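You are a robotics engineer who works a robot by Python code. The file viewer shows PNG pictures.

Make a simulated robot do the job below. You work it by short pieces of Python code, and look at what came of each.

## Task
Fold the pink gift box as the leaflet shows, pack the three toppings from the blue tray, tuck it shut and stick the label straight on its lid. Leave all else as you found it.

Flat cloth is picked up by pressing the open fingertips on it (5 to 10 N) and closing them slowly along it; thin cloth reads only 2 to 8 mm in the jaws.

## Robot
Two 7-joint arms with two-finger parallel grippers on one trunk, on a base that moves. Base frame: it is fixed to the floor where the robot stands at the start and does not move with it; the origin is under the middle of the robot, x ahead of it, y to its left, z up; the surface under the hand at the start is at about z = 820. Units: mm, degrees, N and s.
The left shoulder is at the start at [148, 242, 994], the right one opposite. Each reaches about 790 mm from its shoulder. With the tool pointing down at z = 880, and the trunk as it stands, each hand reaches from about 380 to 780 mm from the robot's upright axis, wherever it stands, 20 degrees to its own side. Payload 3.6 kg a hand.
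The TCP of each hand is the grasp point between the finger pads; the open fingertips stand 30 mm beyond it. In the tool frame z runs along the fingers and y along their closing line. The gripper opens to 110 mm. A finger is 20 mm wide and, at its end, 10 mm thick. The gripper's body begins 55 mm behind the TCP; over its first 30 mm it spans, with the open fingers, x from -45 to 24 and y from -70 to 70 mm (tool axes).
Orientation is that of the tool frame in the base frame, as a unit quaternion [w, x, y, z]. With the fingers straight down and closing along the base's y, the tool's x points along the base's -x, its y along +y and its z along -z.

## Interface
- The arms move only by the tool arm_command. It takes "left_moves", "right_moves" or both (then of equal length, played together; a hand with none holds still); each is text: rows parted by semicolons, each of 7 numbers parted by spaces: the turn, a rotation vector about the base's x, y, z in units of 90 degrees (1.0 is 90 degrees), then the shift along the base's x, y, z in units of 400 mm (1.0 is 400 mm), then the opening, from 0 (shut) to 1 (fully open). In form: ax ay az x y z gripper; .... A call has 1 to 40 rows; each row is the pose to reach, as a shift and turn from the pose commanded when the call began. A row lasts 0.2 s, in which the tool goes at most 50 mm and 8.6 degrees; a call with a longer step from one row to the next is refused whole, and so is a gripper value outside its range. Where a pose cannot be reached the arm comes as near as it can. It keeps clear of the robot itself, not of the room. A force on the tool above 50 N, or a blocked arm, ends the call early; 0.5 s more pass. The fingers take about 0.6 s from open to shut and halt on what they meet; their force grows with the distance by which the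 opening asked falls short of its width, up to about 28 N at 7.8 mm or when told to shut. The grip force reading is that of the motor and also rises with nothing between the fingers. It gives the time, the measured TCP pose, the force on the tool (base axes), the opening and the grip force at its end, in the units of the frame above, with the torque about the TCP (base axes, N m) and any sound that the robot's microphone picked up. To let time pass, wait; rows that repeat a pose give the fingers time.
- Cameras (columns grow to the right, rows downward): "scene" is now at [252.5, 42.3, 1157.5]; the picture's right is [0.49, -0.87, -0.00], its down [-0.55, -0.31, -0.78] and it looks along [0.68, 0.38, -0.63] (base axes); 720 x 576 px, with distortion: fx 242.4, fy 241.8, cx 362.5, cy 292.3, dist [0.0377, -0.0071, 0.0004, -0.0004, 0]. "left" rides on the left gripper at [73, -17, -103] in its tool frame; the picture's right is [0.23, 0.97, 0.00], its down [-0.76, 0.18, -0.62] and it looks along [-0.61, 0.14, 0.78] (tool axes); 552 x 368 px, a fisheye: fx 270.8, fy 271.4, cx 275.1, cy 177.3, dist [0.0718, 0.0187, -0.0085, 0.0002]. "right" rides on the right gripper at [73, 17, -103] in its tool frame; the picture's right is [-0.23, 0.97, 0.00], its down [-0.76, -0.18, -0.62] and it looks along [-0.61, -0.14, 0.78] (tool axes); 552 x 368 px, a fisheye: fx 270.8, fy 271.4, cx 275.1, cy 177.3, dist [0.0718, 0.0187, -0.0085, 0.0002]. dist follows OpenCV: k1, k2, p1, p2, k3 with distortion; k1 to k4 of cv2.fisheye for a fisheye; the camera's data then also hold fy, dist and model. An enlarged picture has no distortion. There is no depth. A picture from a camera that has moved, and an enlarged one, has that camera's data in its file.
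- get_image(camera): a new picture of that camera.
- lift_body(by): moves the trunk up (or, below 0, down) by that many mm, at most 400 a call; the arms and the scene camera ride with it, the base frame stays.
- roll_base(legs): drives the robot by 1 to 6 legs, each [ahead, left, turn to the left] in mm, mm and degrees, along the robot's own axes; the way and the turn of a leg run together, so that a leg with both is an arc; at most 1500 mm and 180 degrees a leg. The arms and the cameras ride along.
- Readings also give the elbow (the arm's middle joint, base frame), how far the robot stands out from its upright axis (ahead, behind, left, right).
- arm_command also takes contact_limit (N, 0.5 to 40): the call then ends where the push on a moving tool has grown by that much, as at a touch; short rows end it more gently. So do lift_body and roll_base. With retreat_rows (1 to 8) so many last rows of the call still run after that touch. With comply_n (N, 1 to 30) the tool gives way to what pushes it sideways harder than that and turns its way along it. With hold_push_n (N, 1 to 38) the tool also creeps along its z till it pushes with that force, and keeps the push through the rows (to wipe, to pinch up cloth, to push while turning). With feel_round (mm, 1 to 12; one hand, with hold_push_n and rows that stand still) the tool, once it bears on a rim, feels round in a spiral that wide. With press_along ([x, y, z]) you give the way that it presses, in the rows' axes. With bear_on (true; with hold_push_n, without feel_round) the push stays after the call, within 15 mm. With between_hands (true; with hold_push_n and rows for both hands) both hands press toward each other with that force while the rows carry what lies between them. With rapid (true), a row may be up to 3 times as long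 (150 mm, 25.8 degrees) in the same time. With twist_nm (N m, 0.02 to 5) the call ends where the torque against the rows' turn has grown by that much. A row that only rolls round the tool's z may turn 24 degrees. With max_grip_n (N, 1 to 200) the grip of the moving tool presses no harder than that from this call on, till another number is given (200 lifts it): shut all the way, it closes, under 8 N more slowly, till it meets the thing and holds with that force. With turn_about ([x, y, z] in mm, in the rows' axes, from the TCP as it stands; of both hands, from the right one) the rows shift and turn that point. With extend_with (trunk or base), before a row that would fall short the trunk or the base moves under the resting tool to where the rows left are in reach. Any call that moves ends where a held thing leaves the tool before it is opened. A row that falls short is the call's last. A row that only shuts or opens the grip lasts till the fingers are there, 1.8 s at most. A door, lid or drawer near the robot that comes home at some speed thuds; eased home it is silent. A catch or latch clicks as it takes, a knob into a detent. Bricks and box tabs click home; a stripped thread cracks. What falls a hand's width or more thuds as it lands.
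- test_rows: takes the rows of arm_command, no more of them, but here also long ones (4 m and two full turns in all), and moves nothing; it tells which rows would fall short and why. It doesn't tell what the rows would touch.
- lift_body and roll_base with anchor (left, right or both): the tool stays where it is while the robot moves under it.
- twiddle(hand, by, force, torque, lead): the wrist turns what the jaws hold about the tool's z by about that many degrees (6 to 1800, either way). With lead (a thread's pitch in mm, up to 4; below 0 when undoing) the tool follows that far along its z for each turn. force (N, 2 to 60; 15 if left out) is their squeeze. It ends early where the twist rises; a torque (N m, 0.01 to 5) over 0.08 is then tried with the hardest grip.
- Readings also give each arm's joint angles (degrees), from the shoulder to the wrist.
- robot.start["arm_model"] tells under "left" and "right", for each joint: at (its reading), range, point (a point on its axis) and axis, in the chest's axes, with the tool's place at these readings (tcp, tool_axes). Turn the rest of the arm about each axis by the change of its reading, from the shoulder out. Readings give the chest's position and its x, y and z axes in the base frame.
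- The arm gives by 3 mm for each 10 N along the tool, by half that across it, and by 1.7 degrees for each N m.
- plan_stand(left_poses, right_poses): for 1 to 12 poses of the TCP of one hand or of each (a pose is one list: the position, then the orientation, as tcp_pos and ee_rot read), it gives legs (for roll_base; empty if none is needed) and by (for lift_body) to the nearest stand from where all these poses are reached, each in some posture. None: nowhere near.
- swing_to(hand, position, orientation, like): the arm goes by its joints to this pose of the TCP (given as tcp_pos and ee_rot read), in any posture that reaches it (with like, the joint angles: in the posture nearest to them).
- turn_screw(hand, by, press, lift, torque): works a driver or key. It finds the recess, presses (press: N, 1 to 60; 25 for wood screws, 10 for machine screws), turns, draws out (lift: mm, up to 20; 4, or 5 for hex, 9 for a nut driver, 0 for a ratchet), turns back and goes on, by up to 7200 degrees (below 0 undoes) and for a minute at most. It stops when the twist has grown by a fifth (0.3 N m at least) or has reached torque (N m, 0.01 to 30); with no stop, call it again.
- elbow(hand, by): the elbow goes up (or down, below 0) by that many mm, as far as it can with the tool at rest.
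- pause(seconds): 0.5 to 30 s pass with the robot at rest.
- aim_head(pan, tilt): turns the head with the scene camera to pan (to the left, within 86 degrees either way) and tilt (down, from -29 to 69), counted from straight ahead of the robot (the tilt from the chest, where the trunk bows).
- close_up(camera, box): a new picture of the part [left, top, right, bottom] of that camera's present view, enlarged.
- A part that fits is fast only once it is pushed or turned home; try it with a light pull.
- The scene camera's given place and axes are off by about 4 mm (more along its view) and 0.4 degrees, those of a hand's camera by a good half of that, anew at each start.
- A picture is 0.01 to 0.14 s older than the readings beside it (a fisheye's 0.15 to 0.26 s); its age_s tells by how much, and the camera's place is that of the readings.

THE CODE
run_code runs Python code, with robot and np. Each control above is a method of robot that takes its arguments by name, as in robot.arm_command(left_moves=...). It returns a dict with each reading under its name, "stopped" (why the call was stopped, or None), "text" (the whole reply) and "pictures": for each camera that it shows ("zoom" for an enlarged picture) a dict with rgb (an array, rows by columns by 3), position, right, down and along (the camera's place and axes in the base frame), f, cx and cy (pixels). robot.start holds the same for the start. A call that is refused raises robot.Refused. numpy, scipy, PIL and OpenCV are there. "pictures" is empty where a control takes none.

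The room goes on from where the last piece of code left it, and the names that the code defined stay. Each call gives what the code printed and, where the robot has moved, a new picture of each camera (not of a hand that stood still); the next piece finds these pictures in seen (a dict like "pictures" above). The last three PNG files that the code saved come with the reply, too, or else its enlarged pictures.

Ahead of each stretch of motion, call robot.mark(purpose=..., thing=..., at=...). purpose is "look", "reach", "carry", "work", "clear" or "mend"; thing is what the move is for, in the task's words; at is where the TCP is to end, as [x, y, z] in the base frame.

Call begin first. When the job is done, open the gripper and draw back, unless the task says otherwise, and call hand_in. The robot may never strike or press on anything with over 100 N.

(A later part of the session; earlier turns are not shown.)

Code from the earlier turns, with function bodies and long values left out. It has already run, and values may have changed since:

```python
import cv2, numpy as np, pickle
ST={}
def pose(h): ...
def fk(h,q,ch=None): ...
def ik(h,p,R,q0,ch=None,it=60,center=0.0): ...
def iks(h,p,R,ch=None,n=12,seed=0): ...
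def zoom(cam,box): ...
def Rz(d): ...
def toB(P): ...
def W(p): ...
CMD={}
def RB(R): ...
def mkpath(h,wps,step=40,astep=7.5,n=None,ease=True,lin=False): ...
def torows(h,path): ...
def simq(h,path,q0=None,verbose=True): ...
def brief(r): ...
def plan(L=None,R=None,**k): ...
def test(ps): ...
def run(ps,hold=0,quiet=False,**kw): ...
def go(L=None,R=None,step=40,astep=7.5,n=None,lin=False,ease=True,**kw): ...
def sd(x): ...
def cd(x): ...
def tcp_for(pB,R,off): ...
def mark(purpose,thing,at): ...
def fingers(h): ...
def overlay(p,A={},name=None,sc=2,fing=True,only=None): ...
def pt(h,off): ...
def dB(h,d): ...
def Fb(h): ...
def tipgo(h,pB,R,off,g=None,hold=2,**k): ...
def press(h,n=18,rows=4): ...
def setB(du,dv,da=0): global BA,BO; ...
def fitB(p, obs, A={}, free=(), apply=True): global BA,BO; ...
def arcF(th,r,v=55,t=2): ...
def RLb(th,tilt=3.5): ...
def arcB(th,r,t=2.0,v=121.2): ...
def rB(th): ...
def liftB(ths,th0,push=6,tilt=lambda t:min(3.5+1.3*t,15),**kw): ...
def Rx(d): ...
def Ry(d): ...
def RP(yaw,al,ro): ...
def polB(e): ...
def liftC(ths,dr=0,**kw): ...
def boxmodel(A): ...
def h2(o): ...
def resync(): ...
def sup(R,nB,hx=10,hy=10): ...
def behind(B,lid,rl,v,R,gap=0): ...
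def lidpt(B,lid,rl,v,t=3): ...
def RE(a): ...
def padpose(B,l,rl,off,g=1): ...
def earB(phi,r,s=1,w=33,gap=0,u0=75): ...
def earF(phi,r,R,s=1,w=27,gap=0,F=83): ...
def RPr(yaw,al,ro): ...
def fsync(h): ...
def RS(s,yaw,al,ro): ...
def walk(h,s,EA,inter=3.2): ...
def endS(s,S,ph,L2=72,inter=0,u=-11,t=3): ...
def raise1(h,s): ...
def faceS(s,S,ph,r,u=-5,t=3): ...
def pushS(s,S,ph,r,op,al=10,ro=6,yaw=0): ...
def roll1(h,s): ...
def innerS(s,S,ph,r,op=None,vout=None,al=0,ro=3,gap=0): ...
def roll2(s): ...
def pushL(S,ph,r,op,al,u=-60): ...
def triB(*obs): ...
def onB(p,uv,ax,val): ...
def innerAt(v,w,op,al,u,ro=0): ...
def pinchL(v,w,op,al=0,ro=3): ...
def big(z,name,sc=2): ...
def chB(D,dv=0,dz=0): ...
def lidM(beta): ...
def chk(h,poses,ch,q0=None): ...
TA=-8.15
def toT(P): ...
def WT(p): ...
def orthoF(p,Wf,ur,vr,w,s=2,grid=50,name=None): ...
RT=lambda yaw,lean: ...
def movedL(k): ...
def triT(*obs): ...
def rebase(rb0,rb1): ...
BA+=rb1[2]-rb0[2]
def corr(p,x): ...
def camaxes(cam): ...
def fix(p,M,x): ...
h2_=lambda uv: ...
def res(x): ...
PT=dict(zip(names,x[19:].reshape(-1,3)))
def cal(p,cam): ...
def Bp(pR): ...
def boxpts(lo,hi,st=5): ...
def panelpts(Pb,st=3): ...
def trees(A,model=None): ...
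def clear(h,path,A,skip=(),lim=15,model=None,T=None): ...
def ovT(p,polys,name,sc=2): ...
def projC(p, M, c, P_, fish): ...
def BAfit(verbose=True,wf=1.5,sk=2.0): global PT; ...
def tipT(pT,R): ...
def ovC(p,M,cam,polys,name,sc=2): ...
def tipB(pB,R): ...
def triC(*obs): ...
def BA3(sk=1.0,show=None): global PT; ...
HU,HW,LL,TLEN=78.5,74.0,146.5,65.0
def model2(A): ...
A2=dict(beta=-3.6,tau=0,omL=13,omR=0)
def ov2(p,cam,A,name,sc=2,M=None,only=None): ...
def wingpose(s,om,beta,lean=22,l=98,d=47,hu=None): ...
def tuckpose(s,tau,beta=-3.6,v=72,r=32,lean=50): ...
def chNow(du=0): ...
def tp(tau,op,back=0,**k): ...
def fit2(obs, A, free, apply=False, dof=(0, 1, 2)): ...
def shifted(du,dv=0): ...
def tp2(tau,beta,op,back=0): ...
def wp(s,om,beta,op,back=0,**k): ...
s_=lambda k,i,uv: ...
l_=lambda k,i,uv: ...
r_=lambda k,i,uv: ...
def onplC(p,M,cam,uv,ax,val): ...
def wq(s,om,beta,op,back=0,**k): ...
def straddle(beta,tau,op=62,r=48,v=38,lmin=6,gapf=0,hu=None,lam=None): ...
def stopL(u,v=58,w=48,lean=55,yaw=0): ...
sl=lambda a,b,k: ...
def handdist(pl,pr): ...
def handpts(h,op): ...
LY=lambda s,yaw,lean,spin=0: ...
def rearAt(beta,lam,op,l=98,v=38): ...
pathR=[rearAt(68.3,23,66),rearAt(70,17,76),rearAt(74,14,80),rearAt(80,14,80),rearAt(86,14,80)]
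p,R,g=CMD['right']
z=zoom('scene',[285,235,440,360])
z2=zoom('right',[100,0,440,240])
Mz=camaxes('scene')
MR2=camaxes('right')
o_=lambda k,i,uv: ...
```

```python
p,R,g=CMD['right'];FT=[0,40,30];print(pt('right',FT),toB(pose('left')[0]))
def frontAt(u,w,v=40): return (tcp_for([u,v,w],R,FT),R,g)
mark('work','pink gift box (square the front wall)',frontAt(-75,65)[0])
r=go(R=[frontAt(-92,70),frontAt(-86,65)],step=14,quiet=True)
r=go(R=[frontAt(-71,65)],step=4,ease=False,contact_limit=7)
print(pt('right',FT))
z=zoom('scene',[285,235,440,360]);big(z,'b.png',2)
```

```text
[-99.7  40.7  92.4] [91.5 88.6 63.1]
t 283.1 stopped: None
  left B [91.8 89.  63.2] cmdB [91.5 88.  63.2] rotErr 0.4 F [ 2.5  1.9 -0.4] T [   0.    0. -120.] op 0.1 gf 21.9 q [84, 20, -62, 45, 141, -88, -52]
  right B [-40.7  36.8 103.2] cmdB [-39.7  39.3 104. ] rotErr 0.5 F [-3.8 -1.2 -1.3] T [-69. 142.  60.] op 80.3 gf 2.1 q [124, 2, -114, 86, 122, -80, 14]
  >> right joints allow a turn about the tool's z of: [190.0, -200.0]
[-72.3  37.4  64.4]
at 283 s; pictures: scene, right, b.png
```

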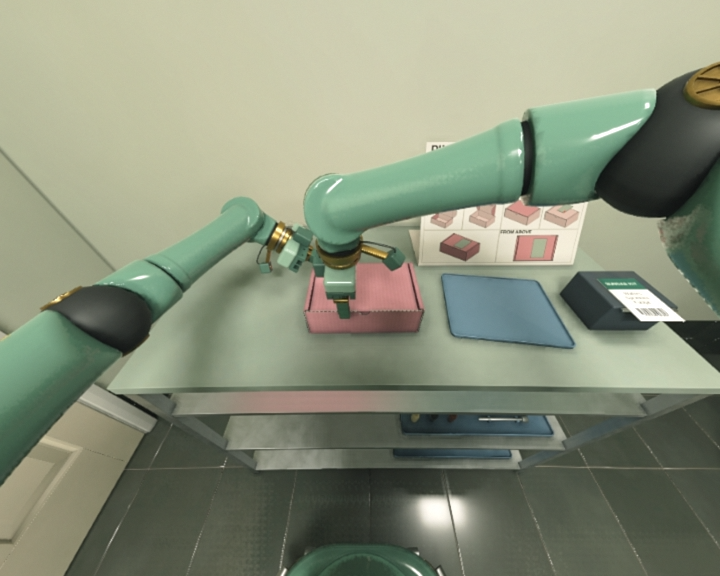

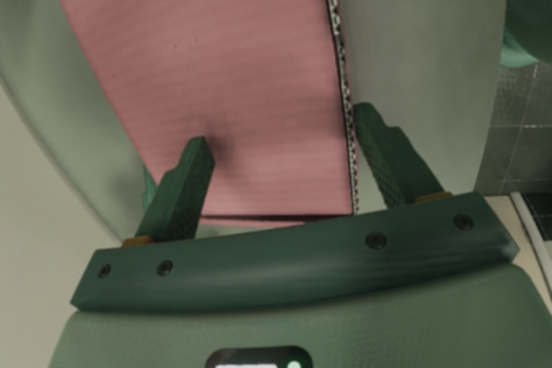

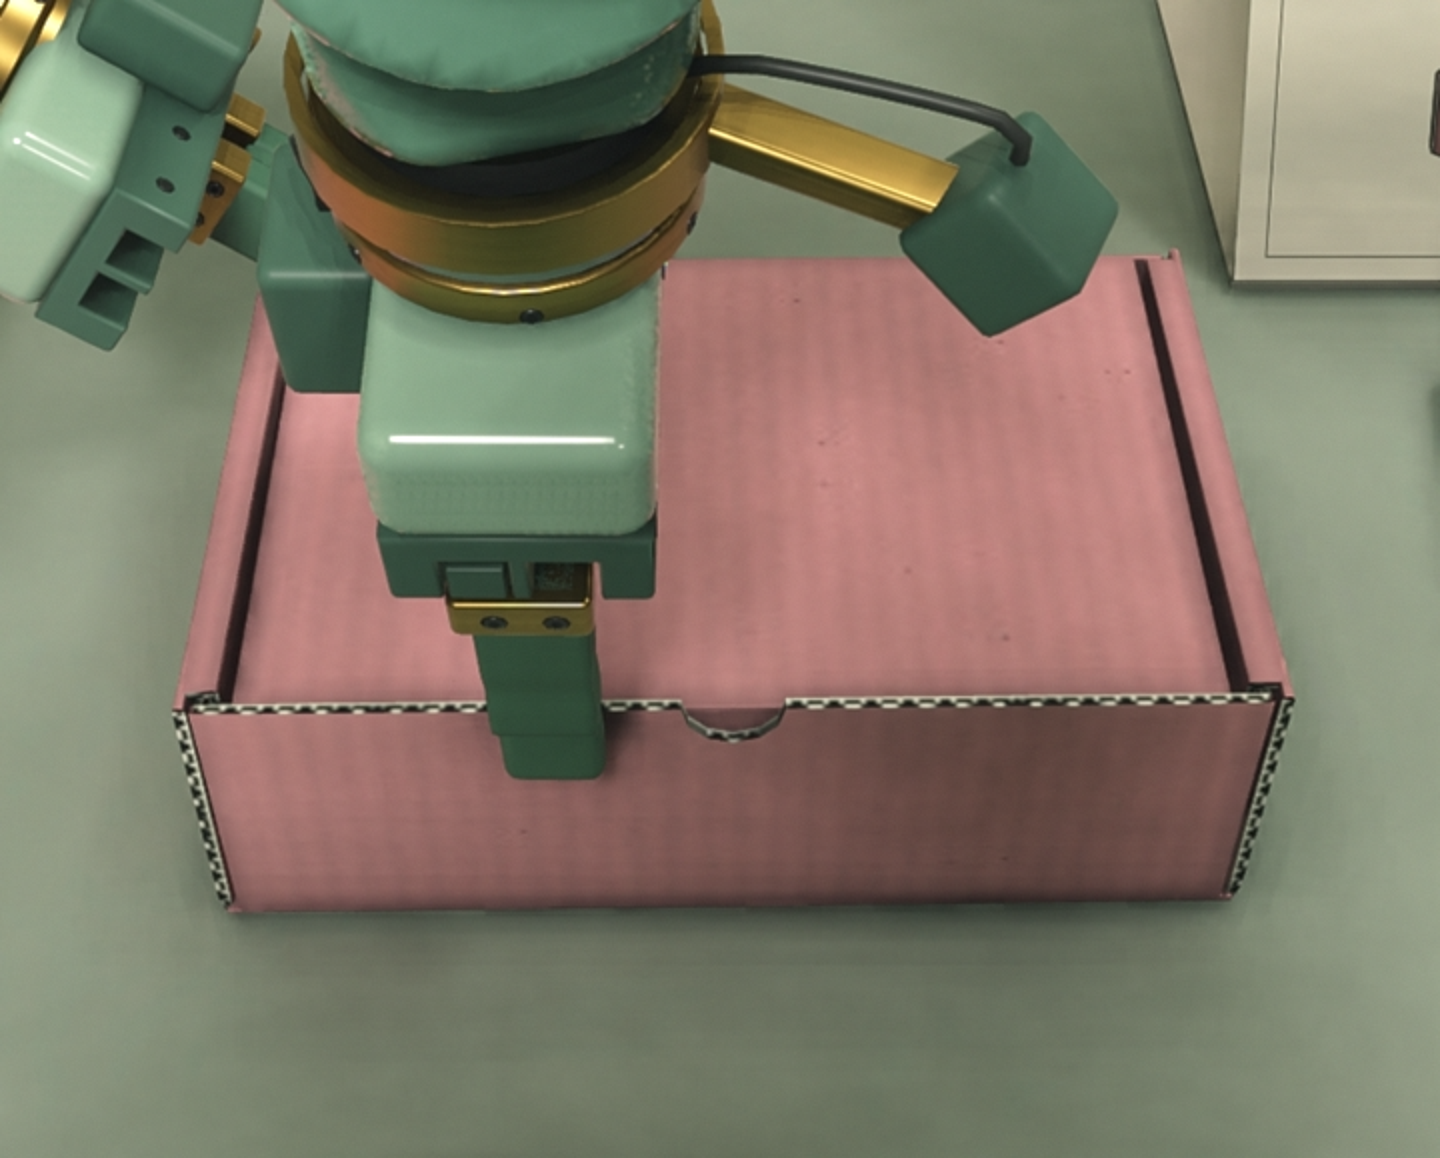

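```python
setB(3.5,0,0)
def RH_(pitch,yaw=0,base=None):
    lam=90-pitch;y=-np.array([cd(lam),0,sd(lam)]);zt=np.array([sd(lam),0,-cd(lam)]);return Rz((TA if base is None else base)+yaw)@np.c_[np.cross(y,zt),y,zt]
Rlab=RH_(3,0.2)
pre=tipT([62,-985.5,78],Rlab)
R0r=CMD['right'][1]
wr=[(W([-62,30,118]),R0r,0.7),(W([-85,-90,165]),sl(R0r,Rlab,0.25),0.55),(WT([60,-800,150]),sl(R0r,Rlab,0.7),0.35),(WT([25,-965,100]),Rlab,0.26),(pre,Rlab,0.25)]
RLp=LY(1,90,18)
wl=[(W([99,98,75]),CMD['left'][1],0),(W([100,112,125]),LY(1,90,42),0),(W([50,70,165]),RLp,0)]
ps=plan(L=wl,R=wr,step=44)
A2.update(beta=91.6,tau=90,HU=74,uf=-77);Tx=trees(A2,model2)
clear('left',ps['left'],A2,T=Tx,lim=18);clear('right',ps['right'],A2,T=Tx,lim=25);test(ps)
qq=simq('right',ps['right']+[(tipT([103,-985.5,78],Rlab),Rlab,0)])
Rpl=RH_(10,0,BA);print(chk('right',[(tipB([-46,-20,84],Rpl),Rpl)],None,q0=qq))
print(chk('left',[(tipB([45,-20,74],LY(1,90,l)),LY(1,90,l)) for l in(18,)],None),chk('left',[(tipB([45,-20,74],LY(1,90,l)),LY(1,90,l)) for l in(5,)],None))
```

```text
BO [656.7 180.1 820. ] BA -7.31
left clearance {('f-', 'B'): (5.4, 0), ('f-', 'lid'): (5.5, 0), ('f-', 'SL'): (3.3, 0), ('f-', 'IL'): (8.1, 0), ('f-', 'WL'): (7.2, 0)}
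right clearance {('f+', 'F'): (16.9, 0), ('f+', 'lid'): (23.9, 0), ('f+', 'tuck'): (23.9, 0), ('palm', 'table'): (11.9, 15)}
left sim: err 0.0 minmargin 27 jump 8 [  98.   15.  -63.   62.  125. -119.   -3.] elbow [-167.  299.  258.]
right sim: err 56.4 minmargin 0 jump 24 [ 149.  140. -138.  113.  -58.   16.   14.] elbow [-630. -446.  100.]
16 rows: right hand would fall short: row 8, 9, 10, 11, 12, 13, 14, 15, 16 (row 8: joint 4 at its end (1 is at the shoulder); short by 43.0 mm and 5.0 degrees; another posture of the arm reaches the last pose; with extend_with the robot looks for a place from which the rows are in reach)
right sim: err 56.4 minmargin 0 jump 24 [ 154.  133. -145.  109.  -55.   10.   16.] elbow [-596. -471.  108.]
(np.float64(0.0), 22, [49, 15, -72, 122, -2, -110, 12], [49, 15, -72, 122, -2, -110, 12], array([321., -71., 850.]))
(np.float64(0.0), 27, [93, 4, -66, 55, 114, -108, -7], [93, 4, -66, 55, 114, -108, -7], array([ 523.,  439., 1053.])) (np.float64(0.0), 18, [98, -5, -72, 44, 115, -117, -3], [98, -5, -72, 44, 115, -117, -3], array([ 513.,  391., 1078.]))
at 283 s; pictures: scene
```

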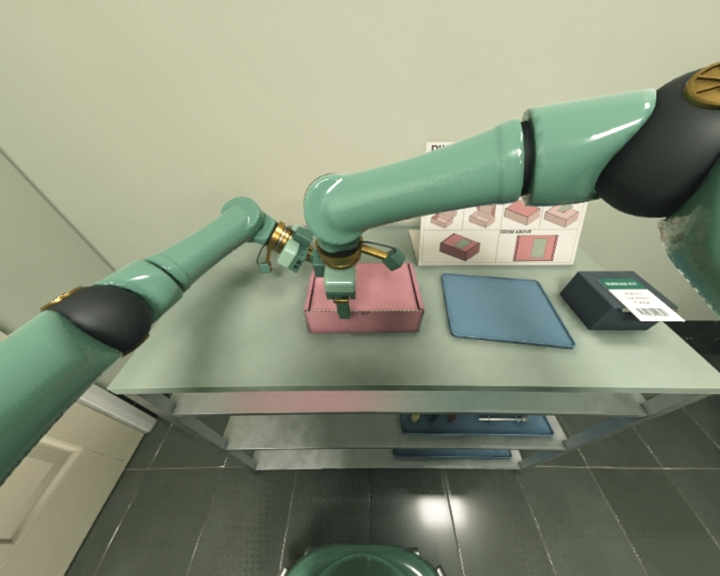

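```python
print(toT(fk('right',ST['right_joint angles'])[2][1]),ST['right_joint angles'])
for nm,(p,R) in {'pre':(pre,Rlab),'grasp':(tipT([103,-985.5,78],Rlab),Rlab),'mid':(tipT([200,-700,125],Rlab),Rlab),'place':(tipB([-46,-20,84],Rpl),Rpl)}.items():
    print(nm)
    for m,q,e in iks('right',p,R,n=24)[:8]: print('  ',round(m),q.round().astype(int).tolist(),'elbow',toT(e).round())
```

```text
[-290.4 -683.6  277. ] [124.4, 1.8, -113.7, 86.4, 121.6, -79.7, 14.3]
pre
   31 [-32, 41, 42, 113, -51, 14, 9] elbow [-435. -904.  108.]
   31 [-30, 40, 42, 113, -60, 16, 15] elbow [-433. -897.   98.]
   31 [-24, 35, 44, 113, -77, 24, 24] elbow [-425. -877.   70.]
   31 [-15, 27, 47, 113, -93, 38, 27] elbow [-402. -843.   31.]
   31 [18, 108, -67, 113, -60, -73, 103] elbow [-285. -988.  350.]
   31 [10, 9, 62, 113, 100, -76, -124] elbow [-294. -759.  -27.]
   31 [8, 11, 60, 113, 100, -72, -124] elbow [-306. -766.  -25.]
   31 [8, 11, 60, 113, 100, -72, -124] elbow [-307. -766.  -25.]
grasp
   35 [-26, 48, 35, 109, -49, 9, 11] elbow [-399. -927.  112.]
   35 [-28, 50, 35, 109, -34, 7, -2] elbow [-399. -932.  120.]
   35 [-29, 50, 35, 109, -27, 7, -8] elbow [-399. -934.  123.]
   35 [-21, 43, 36, 109, -75, 16, 29] elbow [-395. -908.   85.]
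   35 [-12, 34, 40, 109, -94, 30, 33] elbow [-378. -872.   42.]
   35 [-31, 52, 35, 109, -6, 6, -28] elbow [-399. -939.  131.]
   35 [-31, 52, 35, 109, -2, 6, -32] elbow [-399. -939.  132.]
   35 [17, 104, -58, 109, -61, -63, 99] elbow [-278. -992.  329.]
mid
   14 [15, 17, -6, 130, 8, -53, -55] elbow [-252. -770.  -22.]
   14 [16, 17, -6, 130, 8, -53, -54] elbow [-252. -772.  -21.]
   14 [16, 17, -6, 130, 8, -53, -54] elbow [-252. -773.  -21.]
   14 [16, 18, -6, 130, 7, -53, -53] elbow [-251. -777.  -20.]
   14 [16, 19, -7, 130, 7, -53, -52] elbow [-251. -781.  -18.]
   14 [16, 20, -8, 130, 6, -53, -50] elbow [-250. -785.  -17.]
   14 [16, 21, -8, 130, 6, -53, -49] elbow [-250. -790.  -15.]
   14 [16, 21, -8, 130, 6, -53, -49] elbow [-250. -791.  -15.]
place
   22 [25, 3, -51, 122, -24, -84, -20] elbow [-210. -675.  -26.]
   22 [26, 3, -52, 122, -23, -85, -19] elbow [-206. -678.  -25.]
   22 [27, 4, -52, 122, -23, -86, -18] elbow [-203. -681.  -24.]
   22 [27, 4, -52, 122, -22, -86, -18] elbow [-202. -682.  -24.]
   22 [27, 4, -53, 122, -22, -87, -17] elbow [-199. -684.  -23.]
   22 [27, 4, -53, 122, -22, -87, -17] elbow [-199. -684.  -23.]
   22 [28, 4, -53, 122, -22, -87, -16] elbow [-198. -685.  -22.]
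   22 [29, 5, -54, 122, -20, -89, -15] elbow [-192. -690.  -20.]
at 283 s; pictures: none, as the robot has not moved
```

```python
def RHy(pitch,yaw=0): return RH_(pitch,yaw)
cands={'A':[(W([-62,30,118]),R0r,0.7),(WT([135,-540,165]),RHy(68),0.55),(WT([125,-780,175]),RHy(52),0.4),(WT([70,-950,150]),RHy(28),0.3),(WT([28,-984,95]),RHy(7),0.26),(pre,Rlab,0.25)],
'B':[(W([-62,30,118]),R0r,0.7),(WT([135,-540,165]),RHy(68),0.55),(WT([125,-780,170]),RHy(48,10),0.4),(WT([70,-940,145]),RHy(22,12),0.3),(WT([28,-984,95]),RHy(5,4),0.26),(pre,Rlab,0.25)]}
for k,wr in cands.items():
    ps=plan(L=wl,R=wr,step=44);print(k);test({'right':ps['right']+[(tipT([a,-985.5,78],Rlab),Rlab,0.25) for a in(82,103)]})
    q=np.array(ST['right_joint angles'],float)
    for P_ in ps['right']: q=simq('right',[P_],q0=q,verbose=False);print('   ',q.round().astype(int).tolist(),toT(P_[0]).round())
```

```text
A
right sim: err 0.0 minmargin 2 jump 16 [ 147.  126. -145.  109.   24.    7.  -56.] elbow [-596. -492.  142.]
22 rows: every row is in reach
    [123, 5, -109, 92, 120, -85, 20] [ 127. -415.  118.]
    [122, 10, -105, 96, 118, -90, 23] [ 126. -432.  131.]
    [122, 16, -102, 101, 116, -93, 24] [ 128. -462.  145.]
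    [122, 23, -100, 106, 114, -96, 23] [ 132. -500.  158.]
    [121, 30, -98, 111, 112, -98, 22] [ 135. -539.  165.]
    [119, 38, -96, 116, 109, -99, 20] [ 136. -577.  168.]
    [117, 45, -94, 120, 106, -100, 16] [ 136. -617.  170.]
    [115, 54, -91, 123, 102, -99, 11] [ 135. -659.  172.]
    [112, 62, -88, 126, 99, -97, 4] [ 133. -702.  174.]
    [109, 71, -85, 127, 95, -92, -4] [ 129. -745.  175.]
    [105, 79, -82, 128, 91, -86, -13] [ 124. -786.  175.]
    [101, 89, -81, 129, 84, -73, -23] [ 115. -832.  173.]
    [97, 98, -81, 128, 77, -58, -33] [ 103. -878.  167.]
    [94, 106, -84, 127, 71, -42, -42] [  88. -917.  160.]
    [93, 111, -89, 125, 64, -28, -47] [  74. -945.  152.]
    [97, 115, -98, 124, 50, -17, -44] [  60. -960.  143.]
    [109, 119, -111, 123, 35, -8, -41] [  44. -971.  128.]
    [120, 124, -123, 121, 26, -1, -43] [  32. -979.  112.]
    [129, 128, -131, 117, 22, 5, -48] [  28. -984.   96.]
    [137, 131, -139, 113, 20, 11, -54] [  32. -986.   80.]
B
right sim: err 0.0 minmargin 3 jump 31 [ 160.  138. -143.  109.  111.  -17. -141.] elbow [-591. -452.   81.]
21 rows: every row is in reach
    [123, 5, -109, 92, 120, -85, 20] [ 127. -415.  118.]
    [123, 10, -105, 97, 118, -90, 23] [ 126. -434.  132.]
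    [122, 16, -102, 102, 116, -93, 24] [ 128. -465.  147.]
    [122, 24, -100, 107, 114, -96, 23] [ 132. -504.  159.]
    [121, 31, -98, 112, 112, -98, 21] [ 135. -544.  165.]
    [118, 40, -95, 117, 107, -98, 17] [ 136. -583.  167.]
    [115, 49, -92, 122, 102, -97, 11] [ 136. -625.  168.]
    [112, 58, -89, 126, 97, -94, 2] [ 135. -669.  169.]
    [108, 68, -85, 128, 93, -88, -8] [ 132. -713.  170.]
    [103, 77, -82, 128, 90, -80, -21] [ 128. -756.  170.]
    [99, 86, -80, 128, 86, -67, -33] [ 122. -799.  170.]
    [95, 96, -80, 128, 81, -50, -46] [ 111. -844.  166.]
    [91, 105, -83, 125, 80, -32, -61] [  96. -887.  159.]
    [86, 110, -86, 122, 91, -15, -85] [  81. -922.  151.]
    [107, 114, -105, 119, 113, -13, -116] [  66. -946.  142.]
    [125, 122, -121, 118, 119, -15, -129] [  48. -964.  128.]
    [140, 132, -129, 116, 120, -21, -136] [  33. -977.  112.]
    [151, 141, -133, 114, 122, -26, -143] [  28. -984.   96.]
    [154, 144, -137, 113, 117, -22, -145] [  32. -986.   80.]
at 283 s; pictures: scene
```

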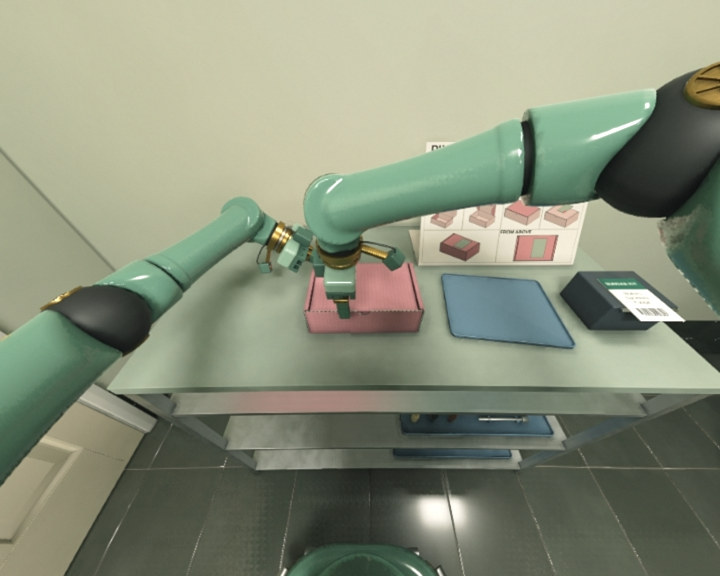

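```python
wrA=cands['A']
carry=[(tipT([103,-985.5,78],Rlab),Rlab,0),(tipT([100,-985.5,110],RHy(8)),RHy(8),0),(tipT([165,-900,150],RHy(18)),RHy(18),0),(tipT([205,-720,150],RHy(22)),RHy(22),0),(tipT([185,-560,140],RHy(18)),RHy(18),0),(tipB([-46,-20,110],Rpl),Rpl,0),(tipB([-46,-20,84],Rpl),Rpl,0)]
rows=wrA+carry
print(robot.test_rows(right_moves=torows('right',rows))['text'])
full=mkpath('right',rows,step=40);q=np.array(ST['right_joint angles'],float)
for P_ in full:
    q,ep,er,PP=ik('right',P_[0],P_[1],q,it=25,center=0.15);print(q.round().astype(int).tolist(),toT(P_[0]).round(),round(ep+er,1),toT(PP[3]).round())
```

```text
right hand would fall short: row 9, 11, 12, 13 (row 9: joint 5, 7 at its end (1 is at the shoulder); short by 8.0 mm and 1.0 degrees; another posture of the arm reaches the last pose; with extend_with the robot looks for a place from which the rows are in reach)
[117, 7, -102, 92, 117, -94, 24] [ 128. -414.  117.] 0.0 [  15. -692.  346.]
[115, 10, -96, 95, 116, -100, 27] [ 126. -428.  129.] 0.0 [  17. -711.  333.]
[114, 15, -94, 100, 115, -104, 28] [ 127. -451.  141.] 0.0 [  14. -734.  331.]
[114, 20, -92, 104, 115, -105, 28] [ 130. -481.  152.] 0.0 [   7. -763.  333.]
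[115, 26, -92, 108, 114, -106, 26] [ 133. -514.  161.] 0.0 [  -3. -795.  333.]
[115, 32, -91, 112, 112, -106, 24] [ 135. -546.  165.] 0.0 [ -15. -824.  330.]
[114, 38, -90, 116, 109, -106, 21] [ 136. -577.  168.] 0.0 [ -31. -853.  324.]
[113, 44, -88, 119, 107, -105, 18] [ 136. -611.  170.] 0.0 [ -50. -881.  316.]
[111, 51, -86, 122, 104, -104, 14] [ 135. -646.  172.] 0.0 [ -74. -909.  306.]
[108, 58, -83, 125, 101, -102, 8] [ 134. -682.  173.] 0.0 [-103. -934.  295.]
[105, 65, -80, 127, 98, -99, 2] [ 131. -720.  174.] 0.0 [-135. -956.  285.]
[101, 73, -76, 128, 94, -94, -6] [ 128. -757.  175.] 0.0 [-171. -973.  278.]
[96, 80, -73, 128, 90, -85, -14] [ 123. -794.  175.] 0.0 [-210. -987.  275.]
[91, 90, -71, 129, 83, -72, -24] [ 114. -836.  172.] 0.0 [-260. -996.  280.]
[86, 99, -72, 128, 76, -55, -33] [ 102. -879.  167.] 0.0 [-309. -996.  292.]
[82, 107, -75, 127, 69, -38, -40] [  88. -918.  160.] 0.0 [-346. -991.  306.]
[82, 112, -81, 125, 58, -23, -41] [  73. -946.  152.] 0.0 [-371. -984.  314.]
[94, 116, -98, 124, 35, -12, -32] [  55. -963.  139.] 0.0 [-399. -977.  291.]
[115, 122, -118, 122, 18, -4, -31] [  36. -976.  118.] 0.0 [-428. -962.  235.]
[132, 129, -133, 117, 11, 5, -39] [  28. -984.   94.] 0.0 [-440. -939.  175.]
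[144, 129, -142, 111, 12, 8, -46] [  55. -986.   80.] 0.0 [-415. -938.  142.]
[141, 123, -139, 113, 17, 2, -43] [  71. -986.   99.] 0.0 [-402. -955.  166.]
[129, 118, -127, 117, 20, -6, -33] [  77. -978.  130.] 0.0 [-395. -971.  209.]
[120, 109, -119, 121, 16, -17, -16] [ 104. -947.  149.] 0.0 [-363. -986.  241.]
[104, 101, -103, 124, 19, -28, -6] [ 132. -909.  159.] 0.0 [-320. -995.  270.]
[95, 95, -94, 126, 22, -36, -2] [ 147. -875.  160.] 0.0 [-290. -997.  275.]
[90, 89, -87, 128, 25, -46, 1] [ 161. -838.  160.] 0.0 [-257. -995.  270.]
[86, 82, -82, 129, 29, -56, 4] [ 171. -799.  161.] 0.0 [-223. -989.  260.]
[84, 76, -79, 131, 33, -66, 7] [ 177. -761.  161.] 0.0 [-189. -979.  247.]
[82, 69, -76, 132, 37, -76, 9] [ 178. -724.  161.] 0.0 [-159. -965.  233.]
[80, 63, -74, 134, 37, -85, 13] [ 174. -689.  161.] 0.0 [-133. -948.  217.]
[78, 56, -73, 134, 37, -95, 17] [ 169. -655.  159.] 0.0 [-107. -926.  199.]
[76, 48, -73, 134, 37, -103, 20] [ 165. -621.  156.] 0.0 [ -84. -899.  179.]
[74, 41, -72, 133, 36, -110, 22] [ 160. -588.  153.] 0.0 [ -67. -869.  159.]
[71, 34, -71, 131, 35, -115, 23] [ 156. -558.  149.] 0.0 [ -56. -838.  138.]
[67, 27, -71, 130, 29, -119, 22] [ 146. -526.  144.] 0.0 [ -53. -803.  110.]
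[61, 20, -71, 128, 21, -121, 19] [ 131. -494.  136.] 0.0 [ -62. -766.   79.]
[55, 16, -71, 126, 11, -119, 15] [ 119. -472.  126.] 0.0 [ -78. -741.   54.]
[51, 14, -71, 124, 3, -114, 12] [ 115. -465.  114.] 0.0 [ -94. -735.   38.]
[47, 15, -71, 122, -3, -109, 10] [ 115. -465.   89.] 0.0 [-112. -738.   25.]
at 283 s; pictures: scene
```

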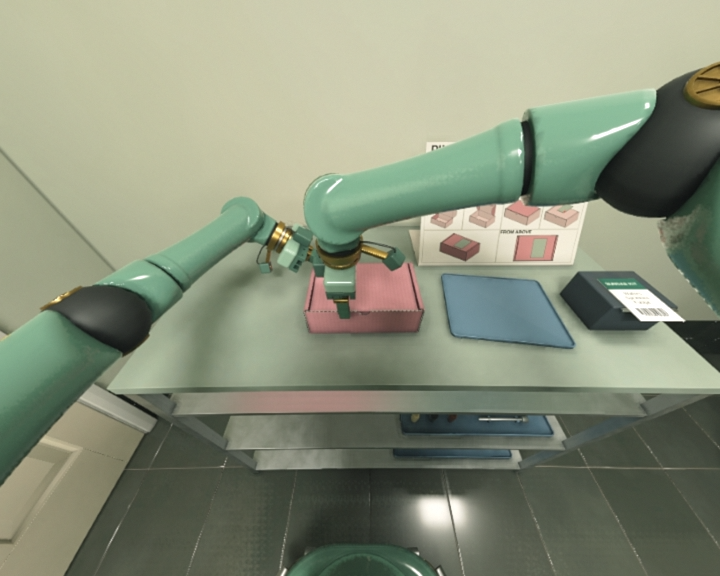

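```python
def RG_(tilt,yaw,pitch=3,base=None):
    b=TA if base is None else base
    return Rz(b)@Ry(tilt)@Rz(-b)@RH_(pitch,yaw,b)
def chain(yaw):
    Rl=RG_(0,yaw);zz=Rl[:,2];g=tipT([104,-985.5,78],Rl)
    go_=[(W([-62,30,118]),R0r,0.7),(WT([135,-540,165]),RH_(68,yaw*0.2),0.55),(WT([128,-770,175]),RH_(52,yaw*0.6),0.4),(WT([72,-930,150]),RH_(28,yaw),0.3),(g-52*zz+[0,0,14],RH_(7,yaw),0.26),(g-40*zz,Rl,0.25)]
    Rp=RG_(7,yaw,base=BA)
    ca=[(g,Rl,0),(g+[0,0,32],RG_(5,yaw),0),(tipT([170,-900,150],RG_(16,yaw*1.0)),RG_(16,yaw),0),(tipT([205,-720,150],RG_(20,yaw+8)),RG_(20,yaw+8),0),(tipT([185,-560,140],RG_(16,yaw+5)),RG_(16,yaw+5),0),(tipB([-46,-20,110],Rp),Rp,0),(tipB([-46,-20,84],Rp),Rp,0)]
    return go_,ca
for yaw in(-15,-25):
    go_,ca=chain(yaw);full=mkpath('right',go_+ca,step=48,astep=8.4,ease=False)
    print(yaw,len(full),robot.test_rows(right_moves=torows('right',full[:40]))['text'])
    q=np.array(ST['right_joint angles'],float)
    for i,P_ in enumerate(full):
        q,ep,er,PP=ik('right',P_[0],P_[1],q,it=25,center=0.1)
        if i%3==0 or i==len(full)-1: print('  ',q.round().astype(int).tolist(),toT(P_[0]).round(),round(ep+er,1),toT(PP[3]).round())
```

```text
-15 36 every row is in reach
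   [121, 7, -105, 94, 118, -90, 23] [ 126. -421.  124.] 0.0 [  10. -697.  364.]
   [118, 29, -95, 110, 113, -103, 27] [ 135. -534.  164.] 0.0 [ -12. -809.  347.]
   [114, 50, -90, 122, 104, -105, 22] [ 136. -648.  172.] 0.0 [ -71. -903.  317.]
   [105, 71, -81, 128, 93, -99, 7] [ 129. -763.  175.] 0.0 [-163. -970.  285.]
   [90, 97, -77, 133, 63, -68, -8] [  98. -883.  164.] 0.0 [-299. -997.  285.]
   [87, 113, -97, 135, 4, -42, 19] [  47. -947.  132.] 0.0 [-383. -982.  301.]
   [78, 101, -109, 121, -39, -61, 67] [  61. -974.   80.] 0.0 [-326. -995.  283.]
   [67, 102, -77, 128, 0, -50, 28] [ 108. -942.  147.] 0.0 [-317. -995.  304.]
   [67, 82, -62, 130, 32, -72, 9] [ 162. -838.  161.] 0.0 [-227. -989.  247.]
   [71, 61, -61, 132, 42, -94, 10] [ 178. -721.  162.] 0.0 [-139. -945.  195.]
   [69, 36, -65, 131, 42, -125, 24] [ 164. -607.  156.] 0.0 [ -65. -848.  134.]
   [54, 8, -66, 120, 16, -135, 19] [ 132. -487.  136.] 0.0 [ -77. -702.   48.]
   [45, 3, -69, 112, -7, -124, 16] [ 116. -457.   89.] 0.0 [-120. -674.   14.]
-25 36 every row is in reach
   [121, 7, -105, 94, 118, -90, 23] [ 126. -421.  124.] 0.0 [  10. -696.  365.]
   [119, 28, -96, 110, 114, -103, 29] [ 135. -534.  164.] 0.0 [ -11. -807.  349.]
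   [115, 49, -92, 122, 105, -107, 27] [ 136. -648.  172.] 0.0 [ -67. -898.  323.]
   [108, 69, -84, 128, 93, -104, 16] [ 129. -763.  175.] 0.0 [-153. -965.  289.]
   [92, 94, -79, 134, 64, -80, 5] [  97. -887.  164.] 0.0 [-281. -997.  281.]
   [79, 107, -90, 139, 13, -65, 30] [  49. -940.  133.] 0.0 [-350. -990.  304.]
   [63, 96, -95, 125, -19, -79, 63] [  64. -967.   80.] 0.0 [-297. -997.  279.]
   [63, 96, -72, 131, 12, -71, 30] [ 109. -938.  146.] 0.0 [-291. -997.  289.]
   [68, 74, -62, 131, 36, -94, 16] [ 164. -833.  160.] 0.0 [-194. -977.  224.]
   [71, 53, -62, 130, 46, -115, 20] [ 179. -716.  161.] 0.0 [-108. -918.  177.]
   [63, 26, -60, 126, 42, -143, 28] [ 166. -602.  155.] 0.0 [ -59. -798.   99.]
   [48, -2, -60, 112, 1, -136, 12] [ 133. -482.  136.] 0.0 [-103. -648.   28.]
   [39, -6, -62, 103, -19, -124, 13] [ 117. -452.   89.] 0.0 [-146. -624.    5.]
at 283 s; pictures: scene
```

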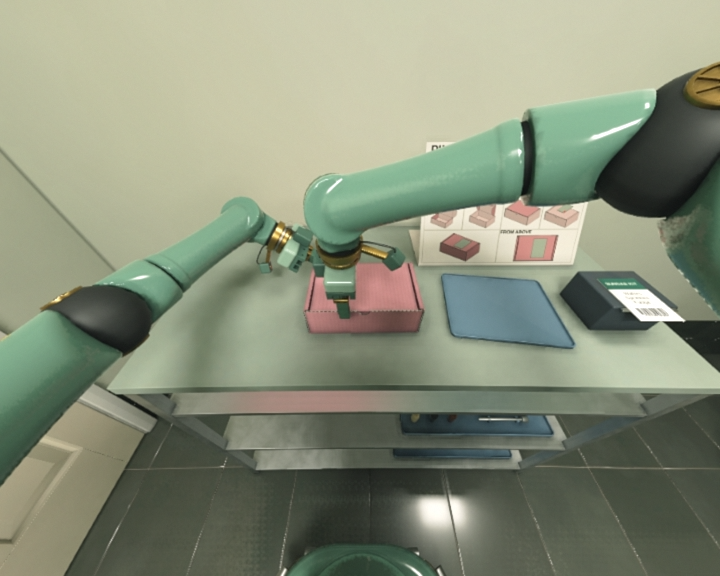

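```python
YAW=-13
go_,ca=chain(YAW)
ps=plan(L=wl,R=go_,step=44)
clear('left',ps['left'],A2,T=Tx,lim=18);clear('right',ps['right'],A2,T=Tx,lim=25);test(ps)
mark('reach','label',ca[0][0])
r=run(ps,hold=1);print(toT(ST['right_elbow']))
RI=zoom('right',[120,0,440,240]);MRI=camaxes('right');SI=zoom('scene',[545,250,720,400]);MSI=camaxes('scene')
lab=np.array([PT[k] for k in('lFL','lFR','lBR','lBL')])
ovC(RI,MRI,'right',[(lab,(0,0,255))]+[(f,(255,255,0)) for f in fingers('right')],'a.png');ovC(SI,MSI,'scene',[(lab,(0,0,255))]+[(f,(255,255,0)) for f in fingers('right')],'b.png')
```

```text
left clearance {('f-', 'B'): (4.1, 0), ('f-', 'lid'): (4.4, 0), ('f-', 'SL'): (2.5, 0), ('f-', 'IL'): (7.0, 0), ('f-', 'WL'): (5.8, 0)}
right clearance {('f+', 'F'): (15.9, 0), ('f+', 'lid'): (22.9, 0), ('f+', 'tuck'): (22.9, 0), ('palm', 'table'): (13.9, 18)}
left sim: err 0.0 minmargin 27 jump 7 [  98.   15.  -63.   62.  125. -119.   -3.] elbow [-167.  299.  258.]
right sim: err 0.0 minmargin 9 jump 24 [ 117.  116. -138.  123.  -50.  -42.   53.] elbow [-597. -521.  229.]
19 rows: every row is in reach
t 287.5 stopped: None
  left B [ 49.5  71.6 164.1] cmdB [ 50.  70. 165.] rotErr 0.4 F [ 0.6 -0.5  0.1] T [-22.  17.   0.] op 0.1 gf 22.5 q [107, 18, -82, 63, 134, -105, -10]
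  right B [-162.  -525.3   80.3] cmdB [-161.8 -523.5   81.7] rotErr 0.6 F [-0.4 -0.2 -0.6] T [  9.  11. -10.] op 28.4 gf 0.1 q [152, 144, -143, 123, 13, -14, -47]
  >> left joints allow a turn about the tool's z of: [190.0, -200.0]
  >> right joints allow a turn about the tool's z of: [230.0, -240.0]
[-435.3 -881.4   79. ]
at 287 s; pictures: scene, right, left, a.png, b.png
```

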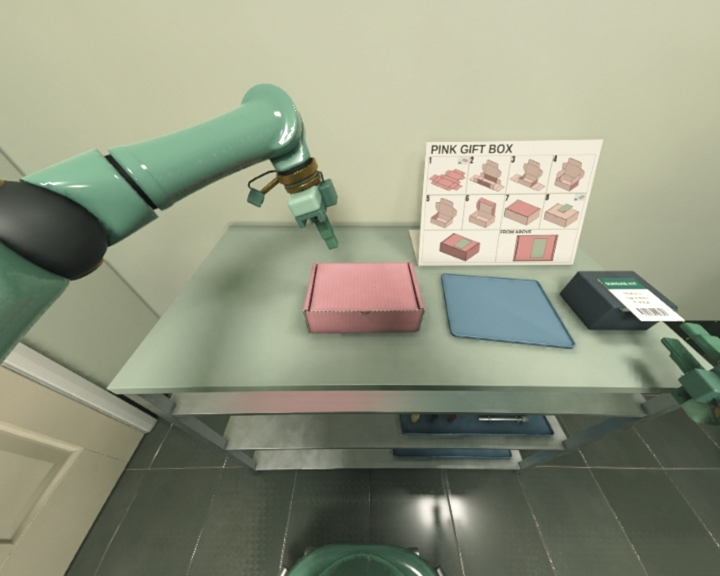

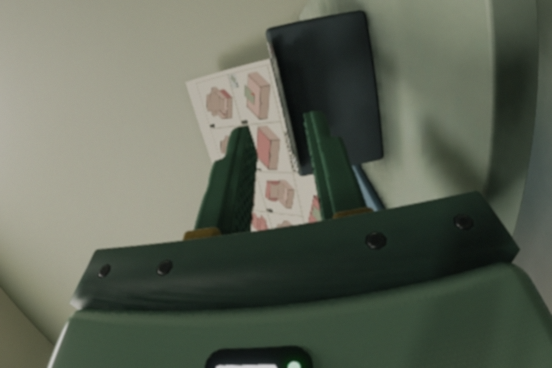

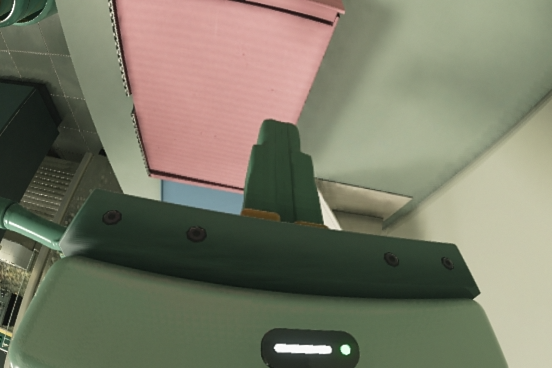

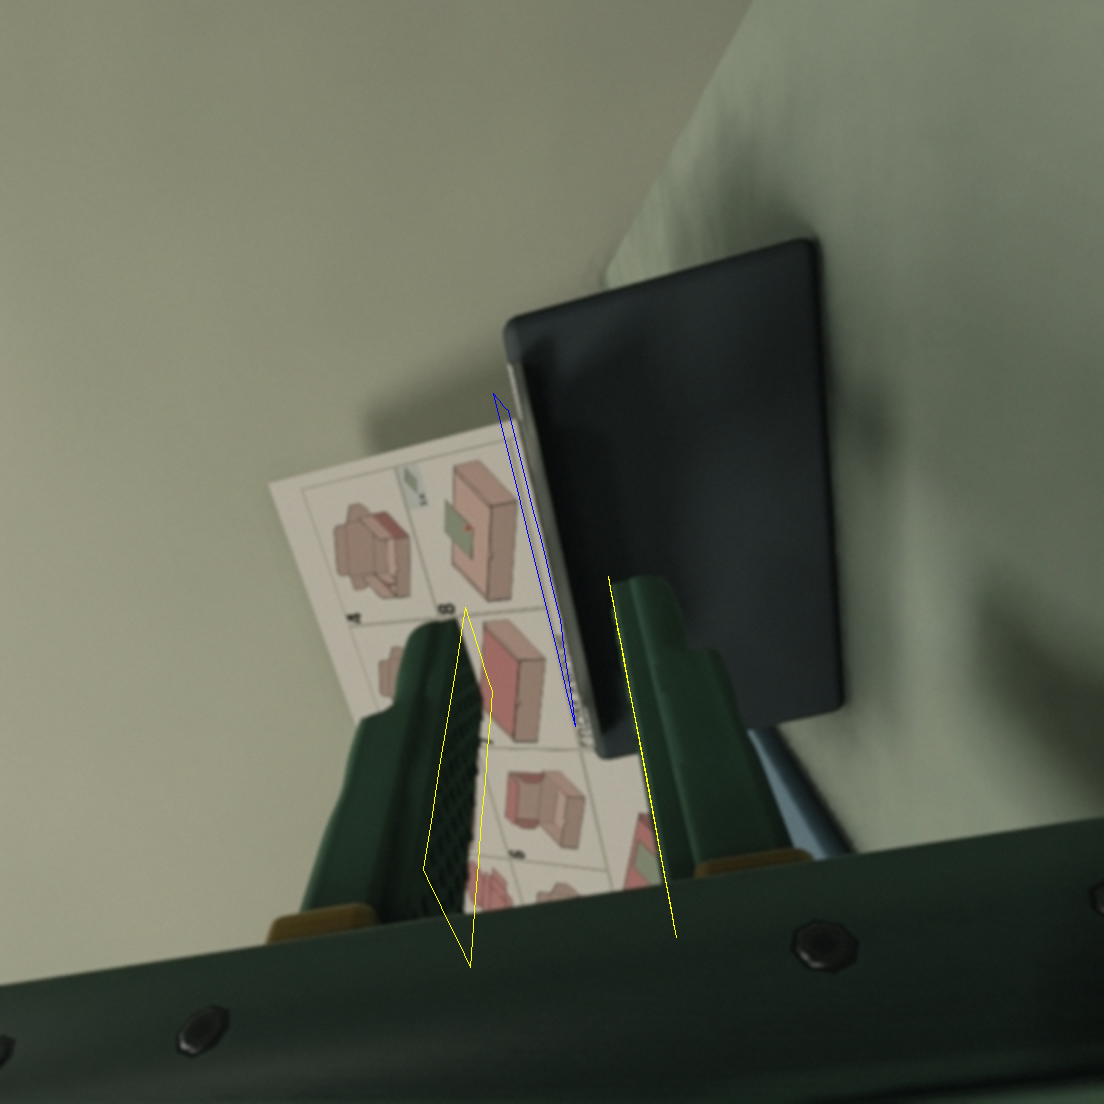

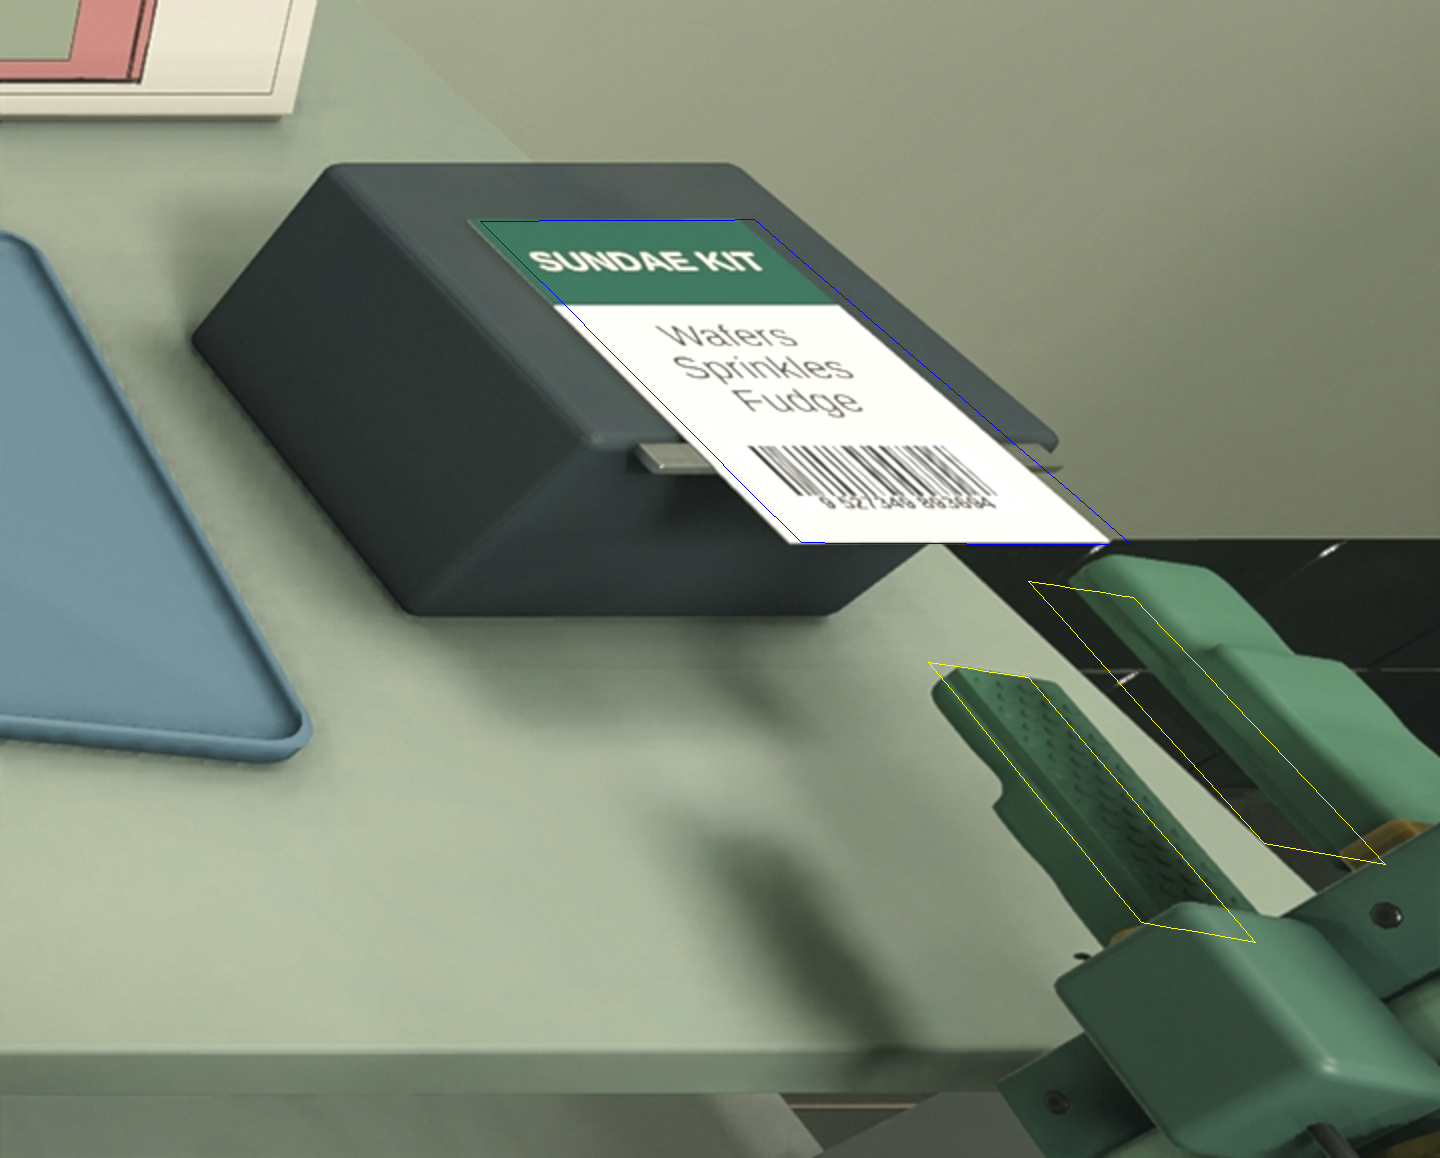

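```python
RJ=zoom('right',[235,45,335,185]);ovC(RJ,MRI,'right',[(lab,(0,0,255))],'a.png');big(RJ,'b.png')
print(robot.test_rows(right_moves=torows('right',mkpath('right',ca,step=44)))['text'])
```

```text
every row is in reach
at 287 s; pictures: scene, a.png, b.png
```

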